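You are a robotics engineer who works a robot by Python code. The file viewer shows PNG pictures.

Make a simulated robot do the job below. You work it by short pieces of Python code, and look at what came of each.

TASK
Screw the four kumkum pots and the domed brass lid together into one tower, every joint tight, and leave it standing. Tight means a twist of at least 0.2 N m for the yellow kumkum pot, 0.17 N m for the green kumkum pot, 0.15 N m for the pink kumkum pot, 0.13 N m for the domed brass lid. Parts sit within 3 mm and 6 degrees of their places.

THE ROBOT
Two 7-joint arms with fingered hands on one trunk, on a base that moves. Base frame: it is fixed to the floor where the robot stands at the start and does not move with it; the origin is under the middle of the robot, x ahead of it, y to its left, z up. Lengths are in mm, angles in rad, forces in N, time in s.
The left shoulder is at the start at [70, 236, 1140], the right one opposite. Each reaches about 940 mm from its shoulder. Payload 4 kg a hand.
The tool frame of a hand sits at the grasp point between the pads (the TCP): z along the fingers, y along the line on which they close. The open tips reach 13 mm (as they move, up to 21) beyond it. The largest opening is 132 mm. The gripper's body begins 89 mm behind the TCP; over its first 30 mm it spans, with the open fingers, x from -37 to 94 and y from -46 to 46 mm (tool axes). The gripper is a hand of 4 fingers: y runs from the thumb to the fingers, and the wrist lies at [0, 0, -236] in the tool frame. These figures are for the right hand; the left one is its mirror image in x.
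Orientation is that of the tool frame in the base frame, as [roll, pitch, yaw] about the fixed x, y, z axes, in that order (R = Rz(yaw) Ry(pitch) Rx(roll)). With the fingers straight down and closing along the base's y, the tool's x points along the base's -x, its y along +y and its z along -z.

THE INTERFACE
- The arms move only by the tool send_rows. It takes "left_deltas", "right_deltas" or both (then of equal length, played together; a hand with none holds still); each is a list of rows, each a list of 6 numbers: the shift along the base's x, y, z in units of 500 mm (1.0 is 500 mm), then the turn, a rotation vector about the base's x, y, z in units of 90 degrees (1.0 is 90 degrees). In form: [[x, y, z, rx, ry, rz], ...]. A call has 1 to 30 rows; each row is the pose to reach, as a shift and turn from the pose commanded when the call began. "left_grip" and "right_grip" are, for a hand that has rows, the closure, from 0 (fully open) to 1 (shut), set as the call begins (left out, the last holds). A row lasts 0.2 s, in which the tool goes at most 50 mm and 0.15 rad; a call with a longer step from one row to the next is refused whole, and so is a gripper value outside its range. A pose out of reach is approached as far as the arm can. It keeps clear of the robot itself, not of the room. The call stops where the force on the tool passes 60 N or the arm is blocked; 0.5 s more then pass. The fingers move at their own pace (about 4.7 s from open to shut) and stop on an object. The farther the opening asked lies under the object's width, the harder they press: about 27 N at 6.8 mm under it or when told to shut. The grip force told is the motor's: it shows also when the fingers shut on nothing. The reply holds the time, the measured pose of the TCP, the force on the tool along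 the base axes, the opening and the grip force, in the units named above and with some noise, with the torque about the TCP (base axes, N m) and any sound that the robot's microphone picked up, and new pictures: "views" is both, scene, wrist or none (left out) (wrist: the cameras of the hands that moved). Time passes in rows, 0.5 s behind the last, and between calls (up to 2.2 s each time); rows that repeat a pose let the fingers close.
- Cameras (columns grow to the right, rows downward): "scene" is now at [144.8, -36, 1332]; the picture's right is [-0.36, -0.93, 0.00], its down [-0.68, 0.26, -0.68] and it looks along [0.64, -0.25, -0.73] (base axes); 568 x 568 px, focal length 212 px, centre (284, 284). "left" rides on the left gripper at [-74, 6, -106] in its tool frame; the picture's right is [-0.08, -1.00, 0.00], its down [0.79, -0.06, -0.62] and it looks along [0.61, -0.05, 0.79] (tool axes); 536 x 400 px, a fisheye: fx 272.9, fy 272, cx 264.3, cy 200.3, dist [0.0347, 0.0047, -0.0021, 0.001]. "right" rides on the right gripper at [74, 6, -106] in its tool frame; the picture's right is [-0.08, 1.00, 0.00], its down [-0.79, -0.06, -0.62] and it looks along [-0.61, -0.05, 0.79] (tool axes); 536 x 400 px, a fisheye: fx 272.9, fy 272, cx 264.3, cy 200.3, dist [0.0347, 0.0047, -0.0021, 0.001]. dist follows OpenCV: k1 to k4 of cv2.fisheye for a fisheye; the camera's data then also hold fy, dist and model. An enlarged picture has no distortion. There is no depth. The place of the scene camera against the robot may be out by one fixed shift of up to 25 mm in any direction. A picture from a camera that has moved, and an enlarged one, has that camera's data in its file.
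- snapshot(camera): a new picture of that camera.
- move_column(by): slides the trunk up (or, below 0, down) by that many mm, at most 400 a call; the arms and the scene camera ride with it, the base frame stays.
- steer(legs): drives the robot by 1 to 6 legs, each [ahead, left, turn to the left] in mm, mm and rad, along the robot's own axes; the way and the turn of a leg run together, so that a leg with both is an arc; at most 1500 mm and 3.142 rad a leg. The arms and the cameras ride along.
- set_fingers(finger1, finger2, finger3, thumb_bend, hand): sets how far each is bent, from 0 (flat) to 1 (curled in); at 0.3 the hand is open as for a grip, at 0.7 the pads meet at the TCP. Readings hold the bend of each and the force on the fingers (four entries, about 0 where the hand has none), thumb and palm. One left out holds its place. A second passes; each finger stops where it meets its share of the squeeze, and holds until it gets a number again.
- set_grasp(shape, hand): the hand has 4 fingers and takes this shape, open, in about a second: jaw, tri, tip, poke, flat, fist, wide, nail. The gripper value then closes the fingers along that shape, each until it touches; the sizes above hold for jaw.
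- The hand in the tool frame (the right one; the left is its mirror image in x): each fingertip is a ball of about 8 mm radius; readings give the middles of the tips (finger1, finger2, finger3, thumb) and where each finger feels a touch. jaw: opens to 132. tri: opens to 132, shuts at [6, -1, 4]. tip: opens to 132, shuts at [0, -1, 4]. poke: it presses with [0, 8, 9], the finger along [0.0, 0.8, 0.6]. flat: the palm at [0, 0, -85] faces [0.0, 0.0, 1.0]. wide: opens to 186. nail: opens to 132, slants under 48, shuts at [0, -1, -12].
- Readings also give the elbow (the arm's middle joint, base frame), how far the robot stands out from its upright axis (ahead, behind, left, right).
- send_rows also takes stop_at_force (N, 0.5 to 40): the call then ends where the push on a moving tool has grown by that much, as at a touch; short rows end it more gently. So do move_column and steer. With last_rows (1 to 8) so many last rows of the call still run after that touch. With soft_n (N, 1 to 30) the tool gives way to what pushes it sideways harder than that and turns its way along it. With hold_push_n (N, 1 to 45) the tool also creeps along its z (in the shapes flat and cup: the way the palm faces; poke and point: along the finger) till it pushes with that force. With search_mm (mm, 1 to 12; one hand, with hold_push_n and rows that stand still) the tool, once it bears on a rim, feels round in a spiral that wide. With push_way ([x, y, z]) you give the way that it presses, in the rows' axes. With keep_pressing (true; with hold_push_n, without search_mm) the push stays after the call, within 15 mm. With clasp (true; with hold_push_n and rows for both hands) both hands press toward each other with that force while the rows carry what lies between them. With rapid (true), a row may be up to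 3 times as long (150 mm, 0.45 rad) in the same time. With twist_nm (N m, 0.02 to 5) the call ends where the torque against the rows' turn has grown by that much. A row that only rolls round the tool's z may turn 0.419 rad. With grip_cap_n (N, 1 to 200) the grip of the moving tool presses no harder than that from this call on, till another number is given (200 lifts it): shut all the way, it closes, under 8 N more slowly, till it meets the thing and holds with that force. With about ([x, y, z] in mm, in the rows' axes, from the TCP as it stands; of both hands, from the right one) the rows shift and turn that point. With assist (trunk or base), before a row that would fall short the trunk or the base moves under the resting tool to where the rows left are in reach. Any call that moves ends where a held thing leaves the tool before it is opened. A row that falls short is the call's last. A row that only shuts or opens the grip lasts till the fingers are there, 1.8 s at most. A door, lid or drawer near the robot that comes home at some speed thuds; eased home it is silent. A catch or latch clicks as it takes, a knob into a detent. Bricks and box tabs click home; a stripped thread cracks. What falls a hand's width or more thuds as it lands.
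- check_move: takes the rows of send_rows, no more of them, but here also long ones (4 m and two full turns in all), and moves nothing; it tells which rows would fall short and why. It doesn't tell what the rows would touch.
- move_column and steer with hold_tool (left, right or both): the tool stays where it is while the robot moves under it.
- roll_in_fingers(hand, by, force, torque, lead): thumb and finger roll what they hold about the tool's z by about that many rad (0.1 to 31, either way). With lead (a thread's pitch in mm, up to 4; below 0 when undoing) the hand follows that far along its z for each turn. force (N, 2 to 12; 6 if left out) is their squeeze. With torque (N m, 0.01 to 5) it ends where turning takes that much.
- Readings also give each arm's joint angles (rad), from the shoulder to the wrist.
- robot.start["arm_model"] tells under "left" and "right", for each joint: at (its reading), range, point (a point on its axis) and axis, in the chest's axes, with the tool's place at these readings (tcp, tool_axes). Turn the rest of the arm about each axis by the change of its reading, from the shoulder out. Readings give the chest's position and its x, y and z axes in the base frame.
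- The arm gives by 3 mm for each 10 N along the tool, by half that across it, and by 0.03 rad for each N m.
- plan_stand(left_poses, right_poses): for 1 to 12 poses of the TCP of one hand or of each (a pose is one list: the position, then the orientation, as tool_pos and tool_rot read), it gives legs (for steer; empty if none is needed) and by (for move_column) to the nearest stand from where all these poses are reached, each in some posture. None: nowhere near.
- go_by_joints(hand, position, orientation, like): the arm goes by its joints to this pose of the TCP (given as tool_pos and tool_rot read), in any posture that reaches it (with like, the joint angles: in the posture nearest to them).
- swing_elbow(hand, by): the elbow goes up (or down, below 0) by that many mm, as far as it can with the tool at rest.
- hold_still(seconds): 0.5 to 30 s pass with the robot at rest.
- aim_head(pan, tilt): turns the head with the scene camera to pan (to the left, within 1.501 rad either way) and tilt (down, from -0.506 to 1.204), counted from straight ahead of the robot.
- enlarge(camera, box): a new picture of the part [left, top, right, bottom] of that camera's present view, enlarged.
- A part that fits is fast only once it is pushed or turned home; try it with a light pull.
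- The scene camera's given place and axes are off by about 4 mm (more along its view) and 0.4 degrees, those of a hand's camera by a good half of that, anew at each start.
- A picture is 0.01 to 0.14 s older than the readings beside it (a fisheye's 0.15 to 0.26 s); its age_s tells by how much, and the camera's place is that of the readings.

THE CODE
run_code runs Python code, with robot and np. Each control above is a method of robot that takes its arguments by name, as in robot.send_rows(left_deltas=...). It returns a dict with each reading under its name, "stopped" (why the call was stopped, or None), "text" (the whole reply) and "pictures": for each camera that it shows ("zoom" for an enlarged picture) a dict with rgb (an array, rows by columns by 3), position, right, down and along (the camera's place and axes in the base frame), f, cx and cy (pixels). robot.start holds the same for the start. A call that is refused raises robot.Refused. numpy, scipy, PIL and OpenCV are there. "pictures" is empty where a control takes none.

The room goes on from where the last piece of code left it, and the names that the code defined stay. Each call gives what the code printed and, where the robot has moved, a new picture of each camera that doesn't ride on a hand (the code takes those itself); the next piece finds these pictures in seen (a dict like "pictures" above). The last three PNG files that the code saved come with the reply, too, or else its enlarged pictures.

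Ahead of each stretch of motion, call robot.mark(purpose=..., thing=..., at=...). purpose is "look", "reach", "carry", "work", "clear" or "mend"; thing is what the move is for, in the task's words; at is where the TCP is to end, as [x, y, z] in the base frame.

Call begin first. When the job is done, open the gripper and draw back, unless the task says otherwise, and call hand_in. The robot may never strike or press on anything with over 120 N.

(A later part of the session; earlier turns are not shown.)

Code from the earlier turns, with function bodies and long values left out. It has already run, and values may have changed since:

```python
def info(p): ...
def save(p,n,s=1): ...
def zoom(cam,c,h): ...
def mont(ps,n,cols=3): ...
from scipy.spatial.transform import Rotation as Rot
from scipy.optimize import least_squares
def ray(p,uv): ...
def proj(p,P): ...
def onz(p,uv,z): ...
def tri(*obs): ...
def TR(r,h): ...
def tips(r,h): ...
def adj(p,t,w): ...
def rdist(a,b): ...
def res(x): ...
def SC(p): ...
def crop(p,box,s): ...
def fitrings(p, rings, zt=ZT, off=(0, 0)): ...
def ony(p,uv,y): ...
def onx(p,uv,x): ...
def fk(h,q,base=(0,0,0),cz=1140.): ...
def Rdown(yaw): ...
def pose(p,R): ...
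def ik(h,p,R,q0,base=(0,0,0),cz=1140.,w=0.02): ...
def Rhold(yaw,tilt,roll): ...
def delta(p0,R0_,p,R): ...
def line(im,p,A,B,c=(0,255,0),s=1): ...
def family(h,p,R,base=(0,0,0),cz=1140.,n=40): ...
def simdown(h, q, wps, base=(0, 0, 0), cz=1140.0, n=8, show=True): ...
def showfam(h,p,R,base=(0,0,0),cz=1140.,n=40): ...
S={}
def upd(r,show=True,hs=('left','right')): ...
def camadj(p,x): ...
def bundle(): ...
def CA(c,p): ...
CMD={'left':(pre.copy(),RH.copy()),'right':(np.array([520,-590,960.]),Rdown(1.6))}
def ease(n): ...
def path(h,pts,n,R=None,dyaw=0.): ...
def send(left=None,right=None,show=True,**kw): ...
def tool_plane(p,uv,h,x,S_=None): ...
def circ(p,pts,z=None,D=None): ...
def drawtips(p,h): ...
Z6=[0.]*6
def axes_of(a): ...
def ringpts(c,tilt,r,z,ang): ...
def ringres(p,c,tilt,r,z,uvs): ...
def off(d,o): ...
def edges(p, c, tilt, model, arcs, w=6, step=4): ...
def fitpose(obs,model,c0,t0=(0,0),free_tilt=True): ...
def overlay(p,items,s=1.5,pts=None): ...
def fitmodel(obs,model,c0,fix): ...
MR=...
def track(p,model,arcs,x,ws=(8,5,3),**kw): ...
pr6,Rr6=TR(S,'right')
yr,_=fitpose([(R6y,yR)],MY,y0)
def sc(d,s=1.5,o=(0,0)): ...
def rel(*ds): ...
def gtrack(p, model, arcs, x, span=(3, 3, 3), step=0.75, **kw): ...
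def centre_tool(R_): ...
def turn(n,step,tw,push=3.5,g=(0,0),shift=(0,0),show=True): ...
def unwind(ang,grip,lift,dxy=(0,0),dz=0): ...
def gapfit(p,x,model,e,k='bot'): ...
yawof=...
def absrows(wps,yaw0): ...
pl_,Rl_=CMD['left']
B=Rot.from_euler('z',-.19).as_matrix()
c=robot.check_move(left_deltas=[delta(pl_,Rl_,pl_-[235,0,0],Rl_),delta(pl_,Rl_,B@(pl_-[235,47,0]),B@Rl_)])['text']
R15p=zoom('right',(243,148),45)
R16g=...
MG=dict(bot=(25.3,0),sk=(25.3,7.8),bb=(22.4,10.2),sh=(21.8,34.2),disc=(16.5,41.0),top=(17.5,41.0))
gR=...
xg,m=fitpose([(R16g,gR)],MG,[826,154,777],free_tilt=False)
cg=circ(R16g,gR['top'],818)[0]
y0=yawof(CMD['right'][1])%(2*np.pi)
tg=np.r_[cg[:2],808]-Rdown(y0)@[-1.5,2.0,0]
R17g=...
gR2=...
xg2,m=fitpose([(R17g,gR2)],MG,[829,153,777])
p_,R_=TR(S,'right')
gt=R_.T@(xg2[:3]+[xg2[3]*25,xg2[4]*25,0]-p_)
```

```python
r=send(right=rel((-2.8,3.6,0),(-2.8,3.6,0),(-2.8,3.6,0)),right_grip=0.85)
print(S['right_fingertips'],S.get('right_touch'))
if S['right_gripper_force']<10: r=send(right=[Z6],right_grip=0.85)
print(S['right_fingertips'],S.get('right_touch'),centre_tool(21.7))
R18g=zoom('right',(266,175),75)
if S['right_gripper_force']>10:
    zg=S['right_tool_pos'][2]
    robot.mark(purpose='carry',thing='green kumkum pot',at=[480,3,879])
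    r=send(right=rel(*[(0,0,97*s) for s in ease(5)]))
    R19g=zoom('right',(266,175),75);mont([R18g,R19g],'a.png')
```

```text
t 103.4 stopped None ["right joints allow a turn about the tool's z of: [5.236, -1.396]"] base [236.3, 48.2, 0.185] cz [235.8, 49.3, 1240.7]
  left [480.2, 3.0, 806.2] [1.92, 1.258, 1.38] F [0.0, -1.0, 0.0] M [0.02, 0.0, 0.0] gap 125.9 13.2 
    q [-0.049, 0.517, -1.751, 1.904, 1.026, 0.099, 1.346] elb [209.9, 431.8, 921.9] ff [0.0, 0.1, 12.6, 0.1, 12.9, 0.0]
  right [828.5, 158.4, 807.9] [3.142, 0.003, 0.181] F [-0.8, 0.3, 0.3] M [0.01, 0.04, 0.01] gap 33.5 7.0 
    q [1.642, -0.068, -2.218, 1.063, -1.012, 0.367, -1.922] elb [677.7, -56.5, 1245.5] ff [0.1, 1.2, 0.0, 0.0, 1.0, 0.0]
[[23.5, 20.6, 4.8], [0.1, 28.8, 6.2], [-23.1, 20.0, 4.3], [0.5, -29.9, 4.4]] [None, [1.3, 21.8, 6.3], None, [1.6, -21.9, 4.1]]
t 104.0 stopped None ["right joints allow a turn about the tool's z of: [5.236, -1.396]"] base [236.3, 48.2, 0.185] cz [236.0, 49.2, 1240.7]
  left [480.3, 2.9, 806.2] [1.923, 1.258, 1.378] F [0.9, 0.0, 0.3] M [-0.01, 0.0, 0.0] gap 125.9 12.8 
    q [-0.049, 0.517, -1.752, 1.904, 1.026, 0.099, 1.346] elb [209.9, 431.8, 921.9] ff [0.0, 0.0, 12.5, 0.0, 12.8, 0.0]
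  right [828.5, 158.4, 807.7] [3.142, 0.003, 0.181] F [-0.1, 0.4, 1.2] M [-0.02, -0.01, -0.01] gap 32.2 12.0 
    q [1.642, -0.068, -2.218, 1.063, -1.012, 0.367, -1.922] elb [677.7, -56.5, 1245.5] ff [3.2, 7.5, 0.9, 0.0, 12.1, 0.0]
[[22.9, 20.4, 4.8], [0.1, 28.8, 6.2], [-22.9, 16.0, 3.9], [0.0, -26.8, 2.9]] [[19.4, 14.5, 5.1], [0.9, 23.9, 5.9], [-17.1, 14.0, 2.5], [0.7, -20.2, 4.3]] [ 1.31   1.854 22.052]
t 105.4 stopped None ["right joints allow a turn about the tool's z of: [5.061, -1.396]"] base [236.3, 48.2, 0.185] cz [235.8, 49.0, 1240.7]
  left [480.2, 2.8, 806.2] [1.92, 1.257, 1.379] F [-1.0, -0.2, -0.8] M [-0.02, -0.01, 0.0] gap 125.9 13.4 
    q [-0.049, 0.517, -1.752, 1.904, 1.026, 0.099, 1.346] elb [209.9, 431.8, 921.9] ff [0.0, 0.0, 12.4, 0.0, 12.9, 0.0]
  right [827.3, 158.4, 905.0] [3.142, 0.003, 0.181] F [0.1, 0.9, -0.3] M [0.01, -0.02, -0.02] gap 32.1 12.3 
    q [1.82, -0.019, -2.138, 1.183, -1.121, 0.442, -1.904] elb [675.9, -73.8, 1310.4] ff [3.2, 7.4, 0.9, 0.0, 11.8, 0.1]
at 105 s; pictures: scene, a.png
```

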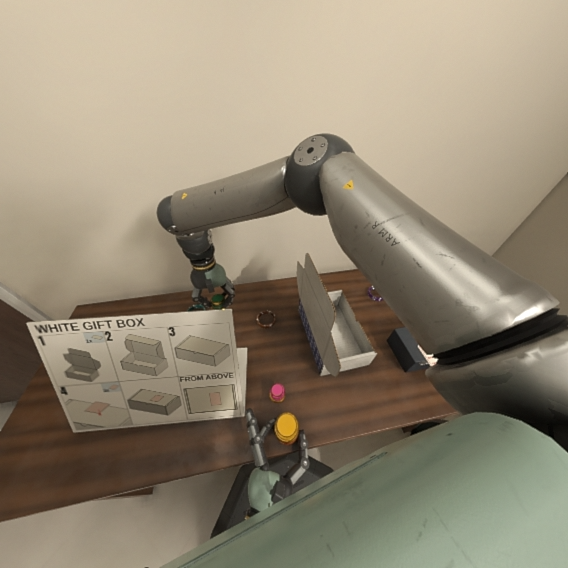

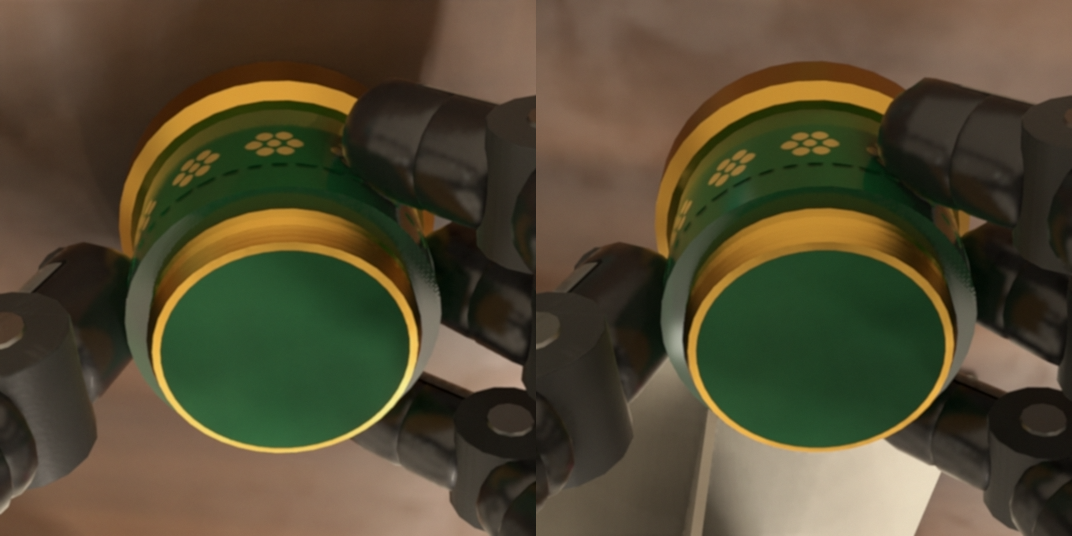

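```python
r=upd(robot.steer(legs=[[-4,-49,-0.19],[-215,0,0]],hold_tool='left'))
CMD['right']=TR(S,'right');p0=CMD['right'][0];y0=yawof(CMD['right'][1])%(2*np.pi);print(y0)
TK=np.array([480.8,3.2])  # tower axis in the right arm's readings
if not r['stopped'] and abs(p0[1]+5)<18:
    ye=4.45;tg=np.r_[TK,890]-Rdown(ye)@[1.3,1.7,0]
    w=[(*(p0[:2]+(tg[:2]-p0[:2])*s),905,y0+max(0,s-.55)*.6) for s in ease(7)]
    ya=w[-1][3];w+=[(*tg[:2],905,a) for a in np.linspace(ya,ye-.2,4)[1:]]+[(*tg[:2],896,ye-.06),(*tg,ye)]
    rows=absrows(w,y0);c=robot.check_move(right_deltas=rows)['text'];print(c)
    if c.startswith('every'): r=send(right=rows)
L20=zoom('left',(268,100),100);L20b=zoom('left',(275,165),100);R20=zoom('right',(266,160),80);S20=zoom('scene',(225,350),24)
mont([overlay(L20,[]),overlay(R20,[])],'a.png');mont([L20b,S20],'b.png')
```

```text
t 112.0 stopped None [] base [20.4, -2.5, 0.005] cz [22.9, -0.8, 1240.7]
  left [479.6, 5.2, 805.7] [1.927, 1.256, 1.39] F [-0.5, -0.2, -0.5] M [0.01, 0.0, 0.01] gap 125.9 12.3 
    q [0.222, 0.635, -1.487, 1.852, 0.881, -0.12, 1.705] elb [158.6, 413.1, 949.9] ff [0.0, 0.0, 12.7, 0.0, 12.9, 0.0]
  right [623.5, -1.2, 904.5] [-3.141, 0.002, -0.003] F [-0.3, 0.4, -0.2] M [-0.03, -0.05, -0.03] gap 31.7 12.1 
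    q [1.822, -0.019, -2.136, 1.185, -1.122, 0.443, -1.902] elb [430.1, -201.5, 1309.4] ff [3.3, 6.9, 0.9, 0.1, 11.0, 0.0]
3.138591468283265
every row is in reach
right fingertips at the last pose, as now bent (base frame): [[503.0, 19.0, 885.0], [507.0, -5.0, 884.0], [489.0, -24.0, 886.0], [453.0, 9.0, 886.0]]
t 114.9 stopped None ["right joints allow a turn about the tool's z of: [5.934, -0.524]"] base [20.5, -2.6, 0.005] cz [23.0, -1.5, 1241.9]
  left [480.0, 5.1, 805.5] [1.929, 1.256, 1.392] F [-1.6, 0.1, -0.9] M [0.0, 0.01, -0.06] gap 125.9 12.4 
    q [0.222, 0.635, -1.487, 1.85, 0.881, -0.119, 1.707] elb [158.3, 414.0, 952.1] ff [0.0, 0.1, 12.6, 0.0, 12.8, 0.0]
  right [479.7, 1.9, 889.8] [-3.139, -0.002, 1.314] F [-0.1, -0.3, 0.1] M [0.0, 0.01, 0.02] gap 32.2 11.8 
    q [1.955, 0.075, -2.159, 1.822, -0.941, 0.241, -2.742] elb [417.2, -236.9, 1352.4] ff [3.3, 6.7, 1.0, 0.0, 10.8, 0.0]
at 115 s; pictures: scene, a.png, b.png
```

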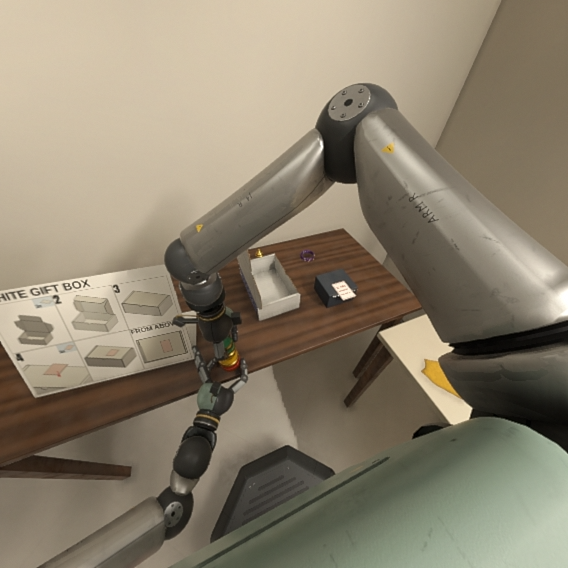

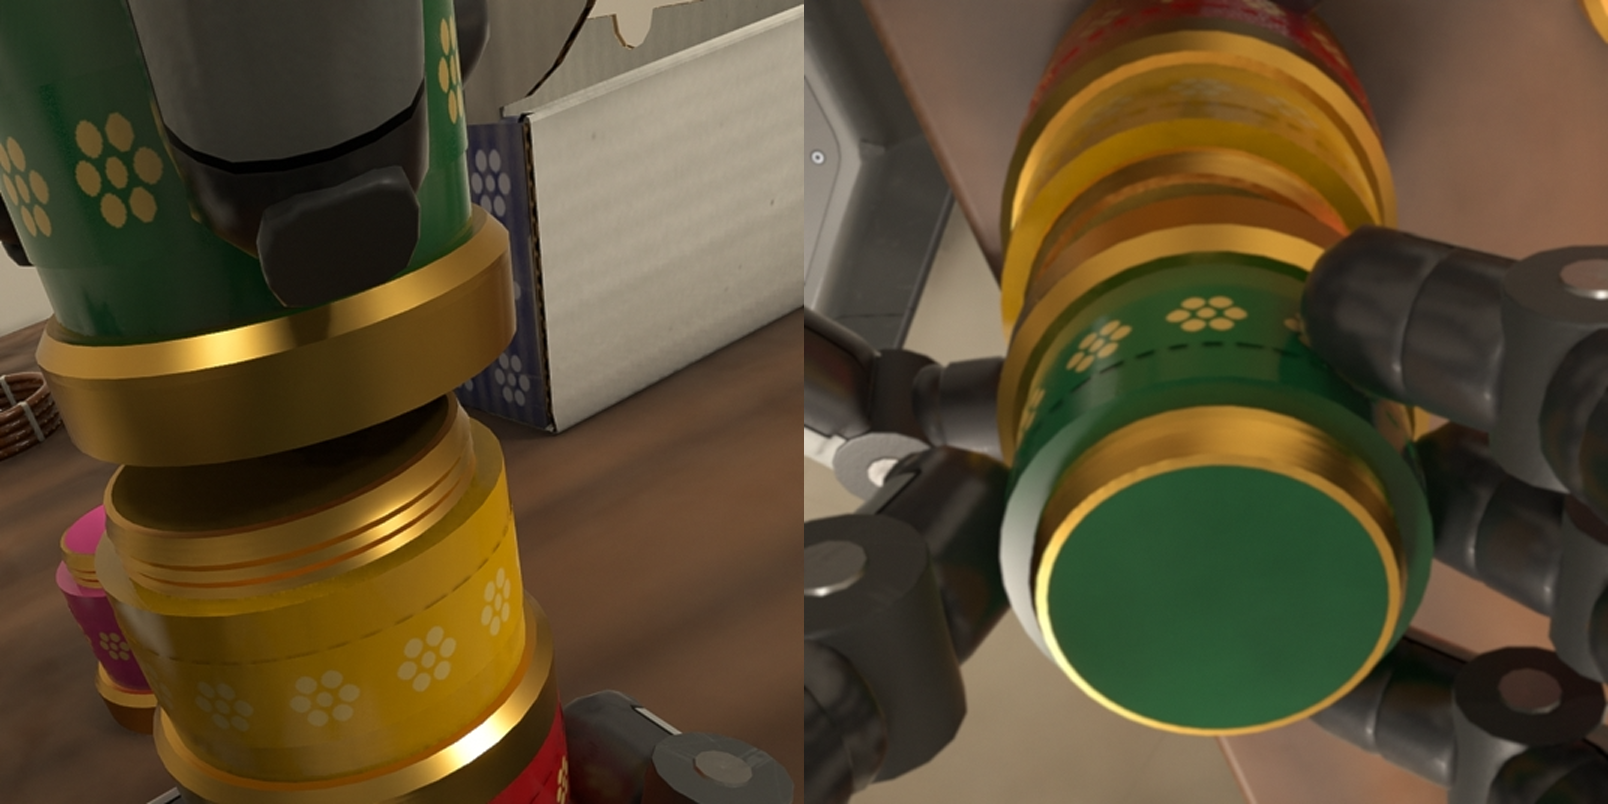

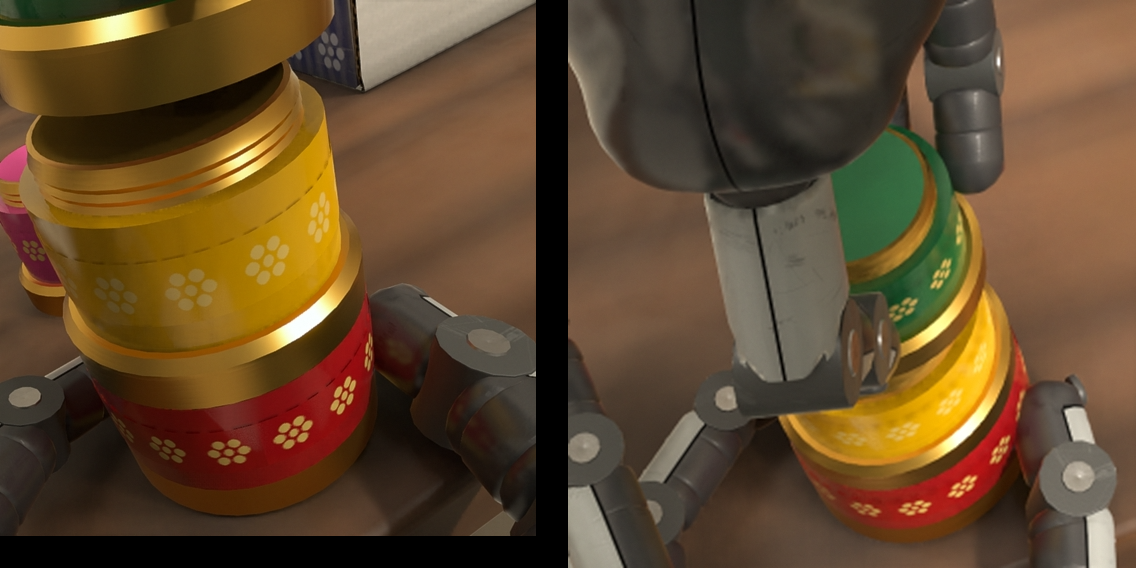

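```python
MG=dict(bot=(25.2,0),sk=(25.2,7.9),bb=(22.4,10.3),sh=(21.7,34.3),disc=(16.7,41.1),top=(17.6,41.1))
MT=dict(bot=MR['bot'],sk=MR['sk'],ybot=(28.9,32.9),ysk=(28.9,40.8),ysh=(25.3,67.2),ytop=(21.2,74.0))
tL=sc(dict(ytop=[(104,500),(130,528),(200,539),(290,523),(380,480),(440,435),(457,402)],ysh=[(97,565),(130,603),(210,617),(310,598),(410,550),(480,495),(503,452)],ysk=[(155,738),(190,785),(420,790),(500,735),(548,670)]))
tLb=dict(bot=[(160,495),(240,517),(320,490),(368,440)],sk=[(145,468),(225,490),(300,468),(360,415)],ybot=[(100,383),(190,409),(290,380),(355,328)])
xt,m=fitpose([(L20,tL),(L20b,tLb)],MT,[485,3,778]);print('tower L',xt,m)
AT=dict(bot=[(-60,60)],sk=[(-60,60)],ybot=[(-65,65)],ysk=[(-80,80)],ysh=[(-85,85)],ytop=[(-95,95)])
for it in range(2):
    e1=edges(L20,xt[:3],xt[3:],MT,AT,w=3);e2=edges(L20b,xt[:3],xt[3:],MT,AT,w=3);xt,m=fitpose([(L20,e1),(L20b,e2)],MT,xt[:3],xt[3:]);print(xt,m)
gL=sc(dict(bot=[(58,440),(100,461),(170,467),(260,456),(360,430),(450,388),(505,348)],sk=[(37,360),(70,377),(150,379),(250,360),(350,330),(450,288),(505,250)]))
xg,m=fitpose([(L20,gL)],MG,[485,2,859]);print('green L',xg,m)
xg,eg=track(L20,MG,dict(bot=[(-72,72)],sk=[(-78,78)]),xg,ws=(3,3))
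gR=sc(dict(top=[(1035,595),(1063,520),(1130,468),(1216,455),(1305,470),(1372,520),(1400,595),(1372,670),(1305,720),(1218,736),(1130,720),(1063,670)],sh=[(1000,540),(1040,450),(1120,395),(1214,378),(1310,396),(1433,540)],sk=[(998,405),(1035,305),(1120,242),(1208,224),(1300,240)],bot=[(1120,212),(1208,195),(1295,212)]),o=(804,0))
xgr,m=fitpose([(R20,gR)],MG,[480,2,859]);print('green R',xgr,m)
xgr,egr=track(R20,MG,dict(top=[(-180,180)],disc=[(-180,180)],sh=[(-100,100)],sk=[(-20,80)],bot=[(-20,40)]),xgr,ws=(3,2.5))
tR=sc(dict(ysk=[(1003,205),(1035,115),(1110,50),(1200,31),(1290,52),(1365,115),(1396,205)],ysh=[(1002,290),(1030,205),(1110,138),(1200,117),(1290,137),(1365,200)],ytop=[(1080,215),(1140,180),(1200,171),(1260,180),(1315,210)]),o=(804,0))
xtr,m=fitpose([(R20,tR)],MT,[480,3,777],xt[3:],free_tilt=False);print('tower R',xtr,m)
top=lambda x,h:x[:3]+h*axes_of([x[3],x[4],1])[2]
print('L offset',top(xt,74)-xg[:3],'R offset',top(xtr,74)-xgr[:3])
mont([overlay(L20,[],pts=[e1,eg]),overlay(R20,[(xtr,MT)],pts=[egr])],'a.png')
```

```text
tower L [485.218   3.796 775.817   0.009  -0.   ] 0.206
[485.149   3.609 776.089   0.002   0.004] 0.066
[485.255   3.543 776.      0.      0.005] 0.09
green L [484.085   0.197 857.691   0.001  -0.017] 0.056
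[484.151   0.235 857.655  -0.002  -0.024] 0.021
green R [480.531   0.121 859.13    0.     -0.022] 0.099
[480.522   0.034 858.74    0.001  -0.026] 0.064
tower R [480.212   3.786 777.005   0.      0.005] 0.066
L offset [ 1.107  3.671 -7.656] R offset [-0.307  4.116 -7.736]
at 115 s; pictures: a.png
```

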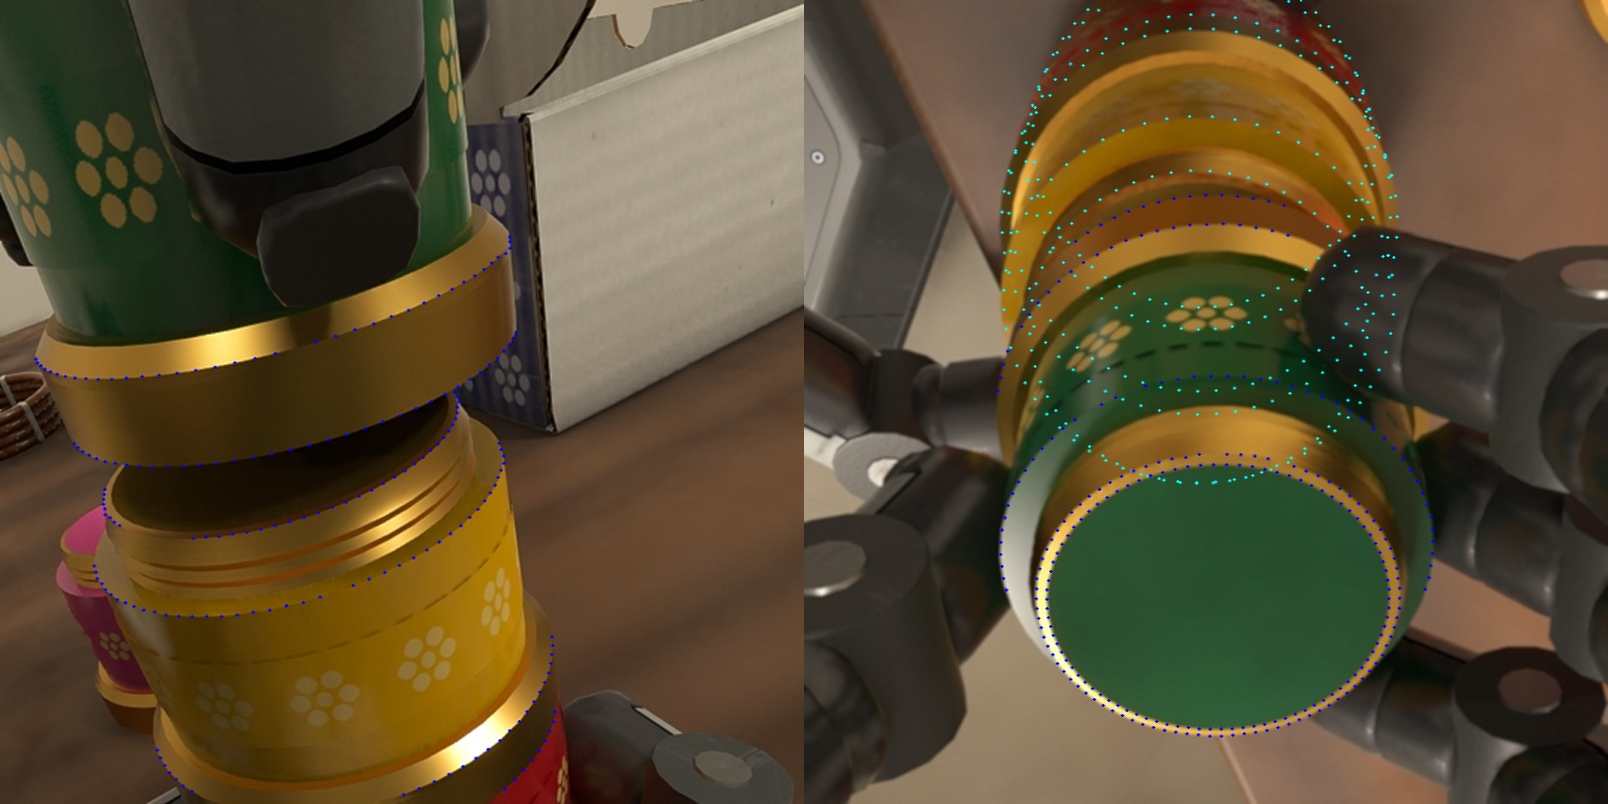

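```python
r=send(right=rel((0,3,-1.5),(0,4.2,-4),*[(0,4.2,-z) for z in (6,7.5,9,10.5,12,13.5,15)]),stop_at_force=3)
L21=zoom('left',(268,100),100);R21=zoom('right',(266,160),80)
AT2=dict(ysk=[(-80,80)],ysh=[(-85,85)])
L21b=zoom('left',(275,165),100);AT3={k:v for k,v in AT.items() if k!='ytop'}
xt,e1=gtrack(L21b,MT,AT3,xt,span=(2.25,2.25,2.25));AG=dict(bot=[(-72,72)],sk=[(-78,78)])
xg,eg=gtrack(L21,MG,AG,np.r_[top(xt,72.3),0,-.01],span=(1.5,1.5,2.25));print(xg[:3]-top(xt,67.2),xg[3:]-xt[3:],gapfit(L21,xt,MG,eg))
mont([overlay(L21,[],pts=[eg]),overlay(R21,[])],'a.png')
```

```text
t 117.0 stopped stopped in row 8 (right hand): the force on the tool changed by as much as was asked; the commanded pose now lies on the row's line, as far along as the tool got ["right joints allow a turn about the tool's z of: [5.934, -0.524]", "stopped in row 8 (right hand): the force on the tool changed by as much as was asked; the commanded pose now lies on the row's line, as far along as the tool got"] base [20.5, -2.6, 0.005] cz [23.0, -1.4, 1241.8]
  left [479.9, 5.1, 805.4] [1.927, 1.255, 1.39] F [-0.2, -1.7, 0.5] M [0.06, 0.0, -0.05] gap 126.0 12.6 
    q [0.222, 0.635, -1.489, 1.848, 0.881, -0.119, 1.705] elb [157.0, 415.5, 951.1] ff [0.0, 0.0, 12.4, 0.1, 13.1, 0.0]
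  right [479.4, 7.1, 879.8] [-3.141, -0.001, 1.31] F [1.6, 0.1, 0.2] M [-0.01, -0.04, -0.01] gap 32.2 11.7 
    q [1.936, 0.059, -2.164, 1.805, -0.937, 0.229, -2.738] elb [422.6, -231.4, 1352.0] ff [3.5, 7.2, 1.1, 0.0, 10.8, 0.0]
[484.971   3.733 776.138  -0.001  -0.002] 0.058
[483.381   4.158 849.136  -0.008   0.004] 0.035
[-1.528  0.53   5.798] [-0.007  0.006] 71.9
at 117 s; pictures: scene, a.png
```

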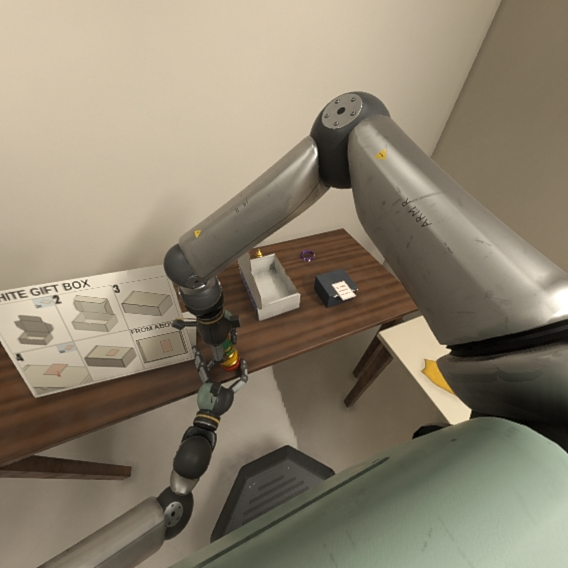

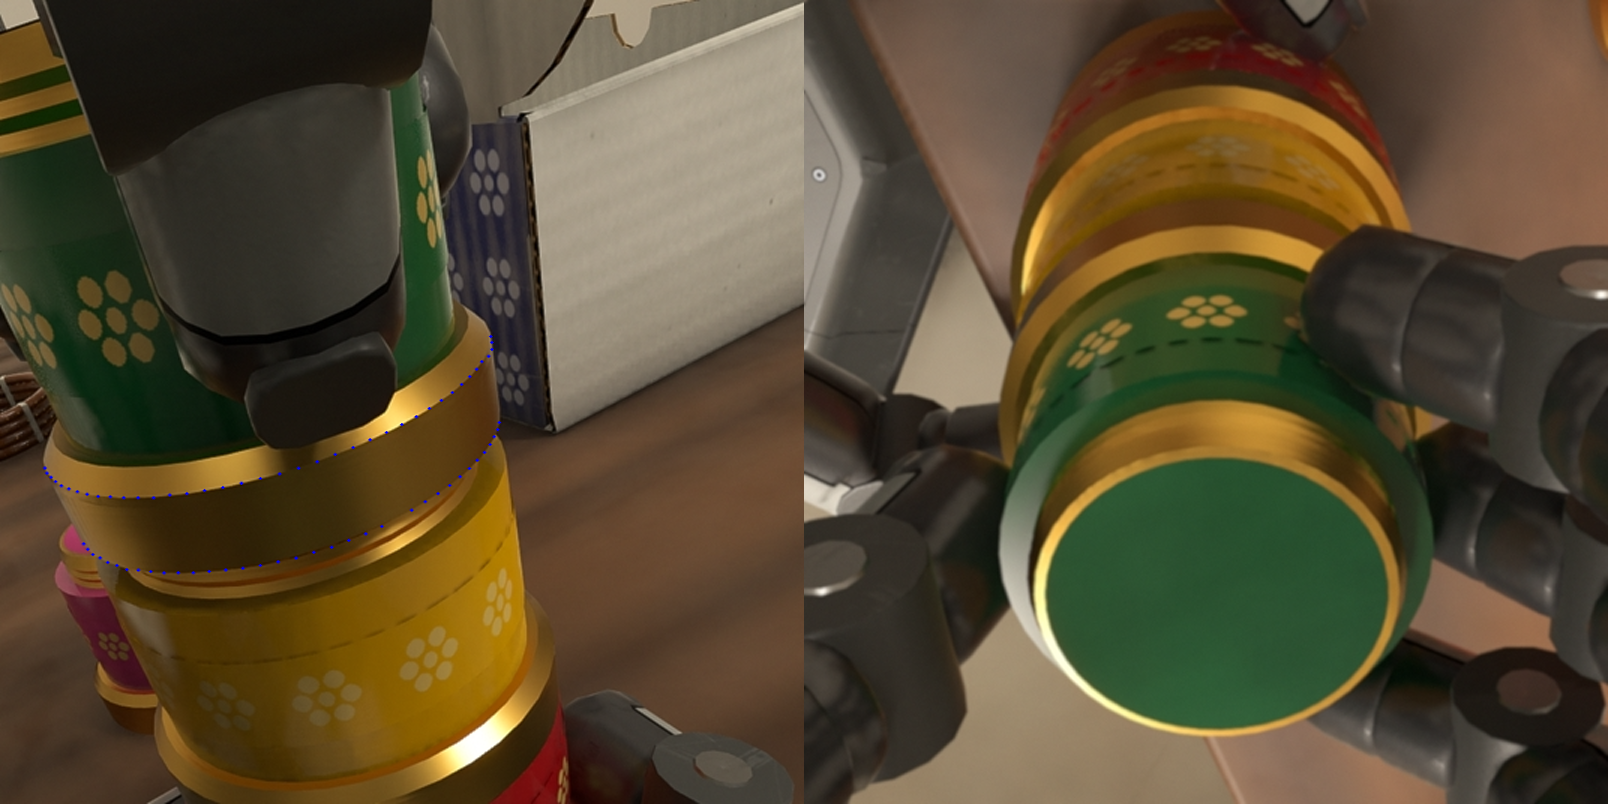

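```python
robot.mark(purpose='work',thing='green kumkum pot',at=[480,6,874])
def gapfit(p,x,model,e,k='bot',h0=35.):
    a=axes_of([x[3],x[4],1])[2]
    s=least_squares(lambda h:ringres(p,x[:3]+h[0]*a,x[3:5],*model[k],e[k]),[h0],loss='soft_l1',f_scale=.2);return s.x[0].round(2)
def greengap(h):
    global xt
    La=zoom('left',(268,100),100);Lb=zoom('left',(275,165),100)
    xt,_=gtrack(Lb,MT,AT3,xt,span=(2.25,2.25,2.25));xg,eg=gtrack(La,MG,AG,np.r_[top(xt,h)+[-.7,.3,.5],xt[3:]],span=(1.5,1.5,1.5))
    v=gapfit(La,xt,MG,eg,h0=h);print('green height',v);return La,v
def unwind0(ang,grip,dxy=(0,0),dz=0.):
    n=int(np.ceil((ang-0.28)/0.39))
    w=[(dxy[0],dxy[1],dz,.14)]+[(dxy[0],dxy[1],dz,.14+(ang-.28)*(i+1)/n) for i in range(n)]+[(dxy[0],dxy[1],dz,ang)]
    return send(right=[Z6]+rel(*w),right_grip=grip)
r=turn(18,0.32,0.13,g=(1.0,1.6),shift=(0.4,0.2))
La,v=greengap(70.1)
mont([La,robot.snapshot(camera='right')['pictures']['right']],'a.png')
```

```text
t 121.0 stopped None ["right joints allow a turn about the tool's z of: [0.175, -6.283]"] base [20.5, -2.6, 0.005] cz [22.9, -1.6, 1241.9]
  left [480.0, 4.8, 805.5] [1.928, 1.254, 1.39] F [-1.1, -0.8, -0.4] M [0.0, -0.03, -0.06] gap 126.0 12.7 
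    q [0.222, 0.635, -1.489, 1.848, 0.88, -0.119, 1.707] elb [157.1, 414.0, 952.0] ff [0.0, 0.0, 12.2, 0.0, 13.3, 0.0]
  right [479.8, 4.2, 878.5] [-3.14, 0.003, 1.831] F [-0.6, 1.2, 2.9] M [-0.04, -0.04, 0.06] gap 32.3 12.1 
    q [1.522, 0.194, -1.656, 1.709, -1.484, -0.063, 2.831] elb [437.7, -273.8, 1221.1] ff [4.1, 7.5, 1.1, 0.0, 11.5, 0.0]
turned 5.569 [[23.5, 18.6, 4.8], [0.1, 28.8, 6.2], [-22.2, 15.5, 2.9], [0.1, -28.1, 4.3]] [[22.7, 30.9, 7.2], [-0.1, -33.6, 2.0]]
[485.105   3.243 776.155   0.004  -0.004] 0.058
[483.569   3.473 847.491  -0.002   0.002] 0.04
green height 70.11
at 121 s; pictures: scene, a.png
```

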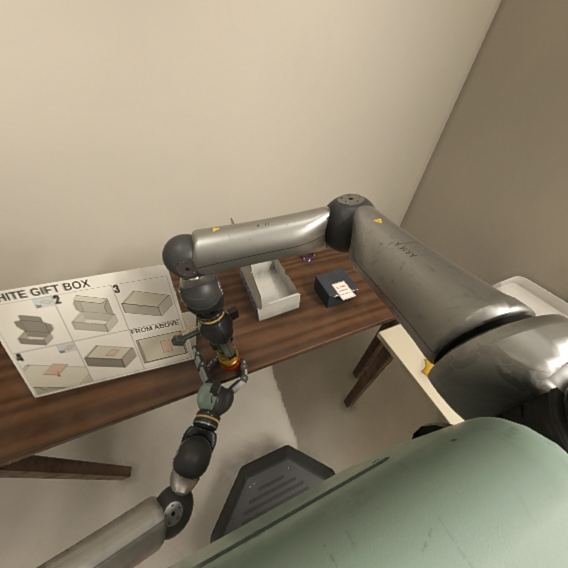

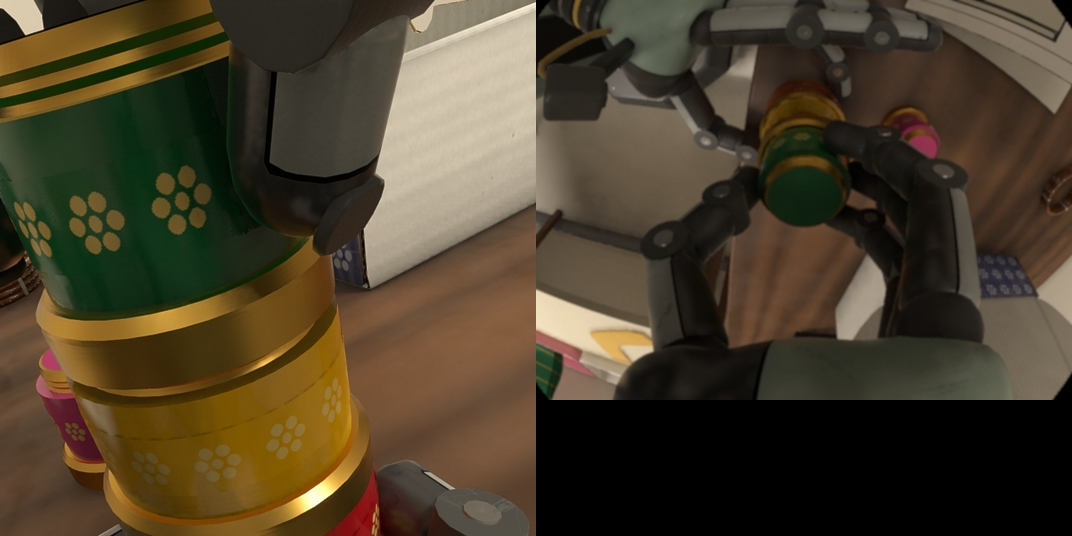

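```python
def close(grip):
    r=send(right=[Z6],right_grip=grip,show=False)
    print('grip',S['right_finger_gap'],S['right_gripper_force'],S['right_finger forces'],'F',S['right_wrist_force']);return r
r=unwind0(5.8,0.59,dxy=(0,1.2))
assert not r['stopped']
close(0.85);g=centre_tool(21.8);print(g)
r=turn(18,0.32,0.13,g=(g[0]*.7,g[1]*.9))
La,v=greengap(68.3)
mont([La,robot.snapshot(camera='right')['pictures']['right']],'a.png')
```

```text
t 126.1 stopped None ["right joints allow a turn about the tool's z of: [5.934, -0.349]"] base [20.5, -2.6, 0.005] cz [23.9, -2.3, 1240.4]
  left [480.0, 5.2, 805.5] [1.932, 1.256, 1.395] F [-0.2, 0.8, 0.0] M [0.0, 0.01, 0.01] gap 126.0 12.4 
    q [0.222, 0.634, -1.489, 1.845, 0.881, -0.117, 1.707] elb [154.9, 413.1, 951.5] ff [0.0, 0.0, 12.3, 0.1, 12.8, 0.0]
  right [480.7, 6.7, 877.9] [-3.141, 0.004, 1.354] F [0.9, -0.4, -0.8] M [-0.02, 0.01, 0.0] gap 54.7 0.0 
    q [2.061, -0.052, -2.344, 1.817, -0.705, 0.305, -2.684] elb [401.6, -196.2, 1383.1] ff [0.0, 0.0, 0.0, 0.0, 0.0, 0.0]
grip 34.9 11.6 [1.3, 6.7, 0.0, 0.0, 8.8, 0.0] F [-0.8, -0.4, -0.3]
[ 0.958  2.917 21.93 ]
t 131.5 stopped None ["right joints allow a turn about the tool's z of: [0.175, -6.109]"] base [20.5, -2.6, 0.005] cz [23.7, -2.6, 1240.4]
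  left [480.8, 5.3, 806.0] [1.927, 1.256, 1.389] F [0.4, -0.8, -0.8] M [0.03, -0.03, -0.05] gap 125.9 13.1 
    q [0.223, 0.634, -1.487, 1.845, 0.878, -0.117, 1.71] elb [158.4, 414.0, 951.5] ff [0.0, 0.0, 13.0, 0.0, 13.0, 0.0]
  right [479.9, 6.3, 876.2] [-3.141, -0.001, 1.871] F [-0.5, 0.7, 1.9] M [0.04, -0.01, 0.04] gap 33.7 12.2 
    q [1.508, 0.195, -1.653, 1.703, -1.484, -0.075, 2.784] elb [436.9, -272.4, 1219.2] ff [2.3, 7.8, 0.2, 0.1, 10.4, 0.1]
turned 5.463 [[23.5, 19.7, 3.7], [-0.2, 30.2, 6.1], [-22.2, 20.0, 3.5], [-0.2, -25.5, 4.1]] [[22.7, 30.9, 7.2], [-0.1, -33.6, 2.0]]
[485.53    3.336 776.133   0.026  -0.008] 0.056
[484.16    3.519 846.343   0.021   0.003] 0.027
green height 68.36
at 132 s; pictures: scene, a.png
```

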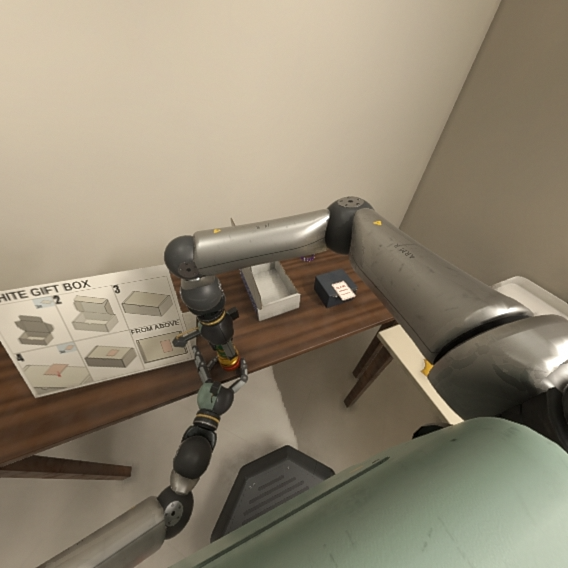

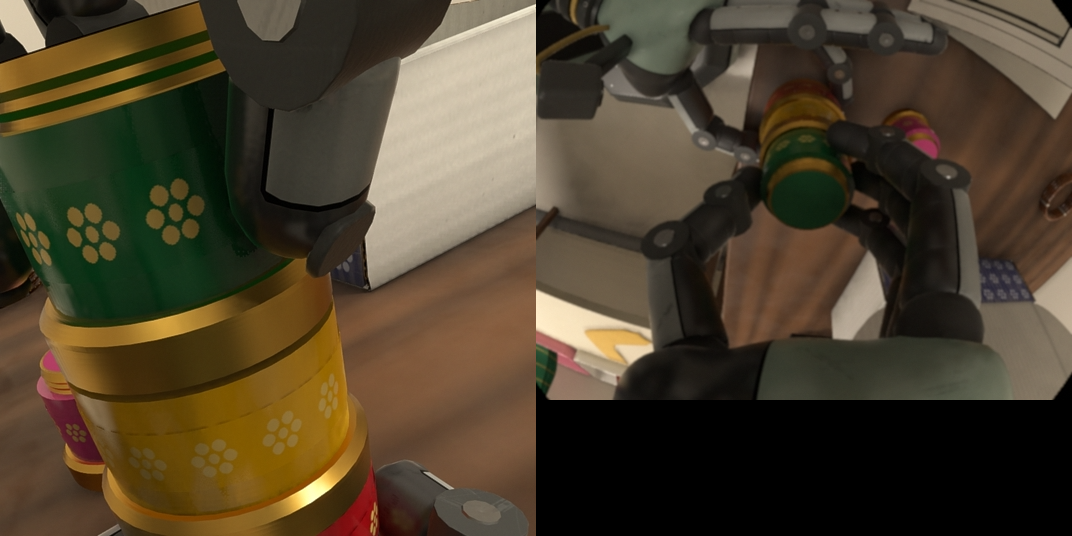

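```python
def turnp(steps,tw,push=3.5,g=(0,0),shift=(0,0)):
    ab=TR(S,'right')[1]@[g[0],g[1],0];ya=yawof(TR(S,'right')[1])
    r=send(right=rel(*[(shift[0],shift[1],0,-a) for a in np.cumsum(steps)]),about=[float(v) for v in ab],hold_push_n=push,twist_nm=tw)
    print('turned',round((ya-yawof(TR(S,'right')[1]))%(2*np.pi),3));return r
r=unwind0(5.1,0.59,dxy=(-1.2,0.6))
assert not r['stopped']
close(0.85);g=centre_tool(21.8);print(g)
r=turnp([.32]*9+[.24,.16]+[.08]*19,0.17,g=(g[0]*.7,g[1]*.9))
La,v=greengap(67)
mont([La,robot.snapshot(camera='right')['pictures']['right']],'a.png')
```

```text
t 136.2 stopped None ["right joints allow a turn about the tool's z of: [5.236, -1.047]"] base [20.5, -2.5, 0.005] cz [24.7, -2.8, 1240.8]
  left [480.4, 5.7, 805.8] [1.929, 1.257, 1.393] F [-0.2, -0.3, -0.7] M [0.01, 0.04, 0.05] gap 125.9 12.7 
    q [0.222, 0.635, -1.487, 1.85, 0.881, -0.119, 1.707] elb [156.7, 413.1, 947.6] ff [0.1, 0.0, 12.5, 0.1, 12.8, 0.0]
  right [479.3, 5.3, 874.2] [3.141, 0.002, 0.69] F [0.1, 0.7, -0.4] M [-0.02, 0.01, -0.02] gap 54.1 0.0 
    q [1.998, 0.0, -2.267, 1.812, -0.81, 0.265, -2.066] elb [415.3, -213.1, 1365.9] ff [0.1, 0.0, 0.0, 0.0, 0.0, 0.0]
grip 36.0 12.0 [2.0, 6.6, 0.1, 0.0, 9.3, 0.0] F [-0.1, 1.2, -0.9]
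[ 3.033  2.71  21.299]
t 142.3 stopped stopped in row 21 (right hand): the torque grew by the amount asked; the commanded pose is now the measured one ["right joints allow a turn about the tool's z of: [1.222, -5.061]", 'stopped in row 21 (right hand): the torque grew by the amount asked; the commanded pose is now the measured one'] base [20.5, -2.5, 0.005] cz [24.8, -3.0, 1240.8]
  left [478.7, 3.7, 805.4] [1.927, 1.257, 1.381] F [0.9, -1.4, 0.6] M [0.0, 0.02, -0.09] gap 126.0 12.5 
    q [0.225, 0.637, -1.489, 1.85, 0.873, -0.115, 1.71] elb [155.8, 412.6, 949.4] ff [0.0, 0.0, 12.6, 0.0, 13.2, 0.0]
  right [482.1, 2.3, 871.6] [3.135, -0.003, 2.976] F [0.4, 1.5, 0.4] M [0.08, -0.03, 0.12] gap 34.8 12.0 
    q [1.557, 0.199, -1.719, 1.71, -1.414, -0.035, 1.679] elb [438.5, -272.2, 1230.8] ff [3.4, 8.4, 0.0, 0.0, 9.3, 0.0]
turned 3.994
[486.359   2.468 775.721   0.016  -0.008] 0.063
[484.953   2.816 844.856  -0.004   0.001] 0.074
green height 67.02
at 142 s; pictures: scene, a.png
```

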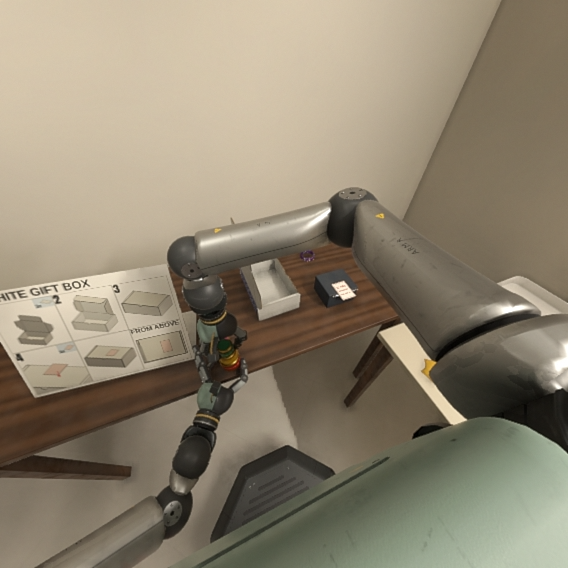

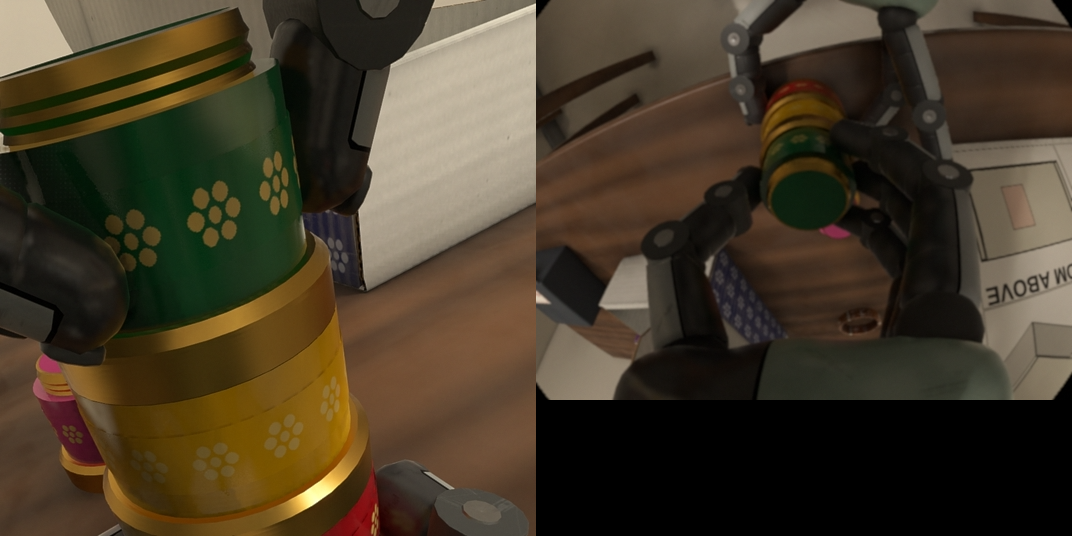

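```python
r=turnp([.03]*7,0.22,g=(g[0]*.7,g[1]*.9),shift=(-0.6,0.9))
La=zoom('left',(275,150),130);Ra=robot.snapshot(camera='right')['pictures']['right'];Sa=zoom('scene',(222,345),32)
MP=dict(bot=(21.7,0),sk=(21.7,7.9),bb=(18.9,10.3),sh=(18.2,34.3),disc=(13.1,41.1),top=(14.0,41.1))
mont([La,Ra,Sa,R15p],'a.png',2)
```

```text
t 145.2 stopped None ["right joints allow a turn about the tool's z of: [1.047, -5.236]"] base [20.5, -2.6, 0.005] cz [24.6, -3.0, 1240.8]
  left [478.6, 3.7, 805.3] [1.927, 1.256, 1.376] F [0.8, -0.1, 0.5] M [-0.01, -0.03, -0.25] gap 125.5 13.8 
    q [0.227, 0.641, -1.489, 1.848, 0.869, -0.113, 1.714] elb [158.7, 414.4, 951.1] ff [0.0, 0.0, 14.2, 0.0, 12.8, 0.0]
  right [482.0, 5.3, 870.9] [3.132, -0.005, 2.768] F [-0.9, 0.2, 3.3] M [0.0, 0.04, 0.24] gap 34.8 12.2 
    q [1.536, 0.202, -1.696, 1.709, -1.431, -0.051, 1.881] elb [438.0, -274.5, 1224.1] ff [4.8, 7.4, 0.1, 0.0, 10.9, 0.0]
turned 0.208
at 145 s; pictures: scene, a.png
```

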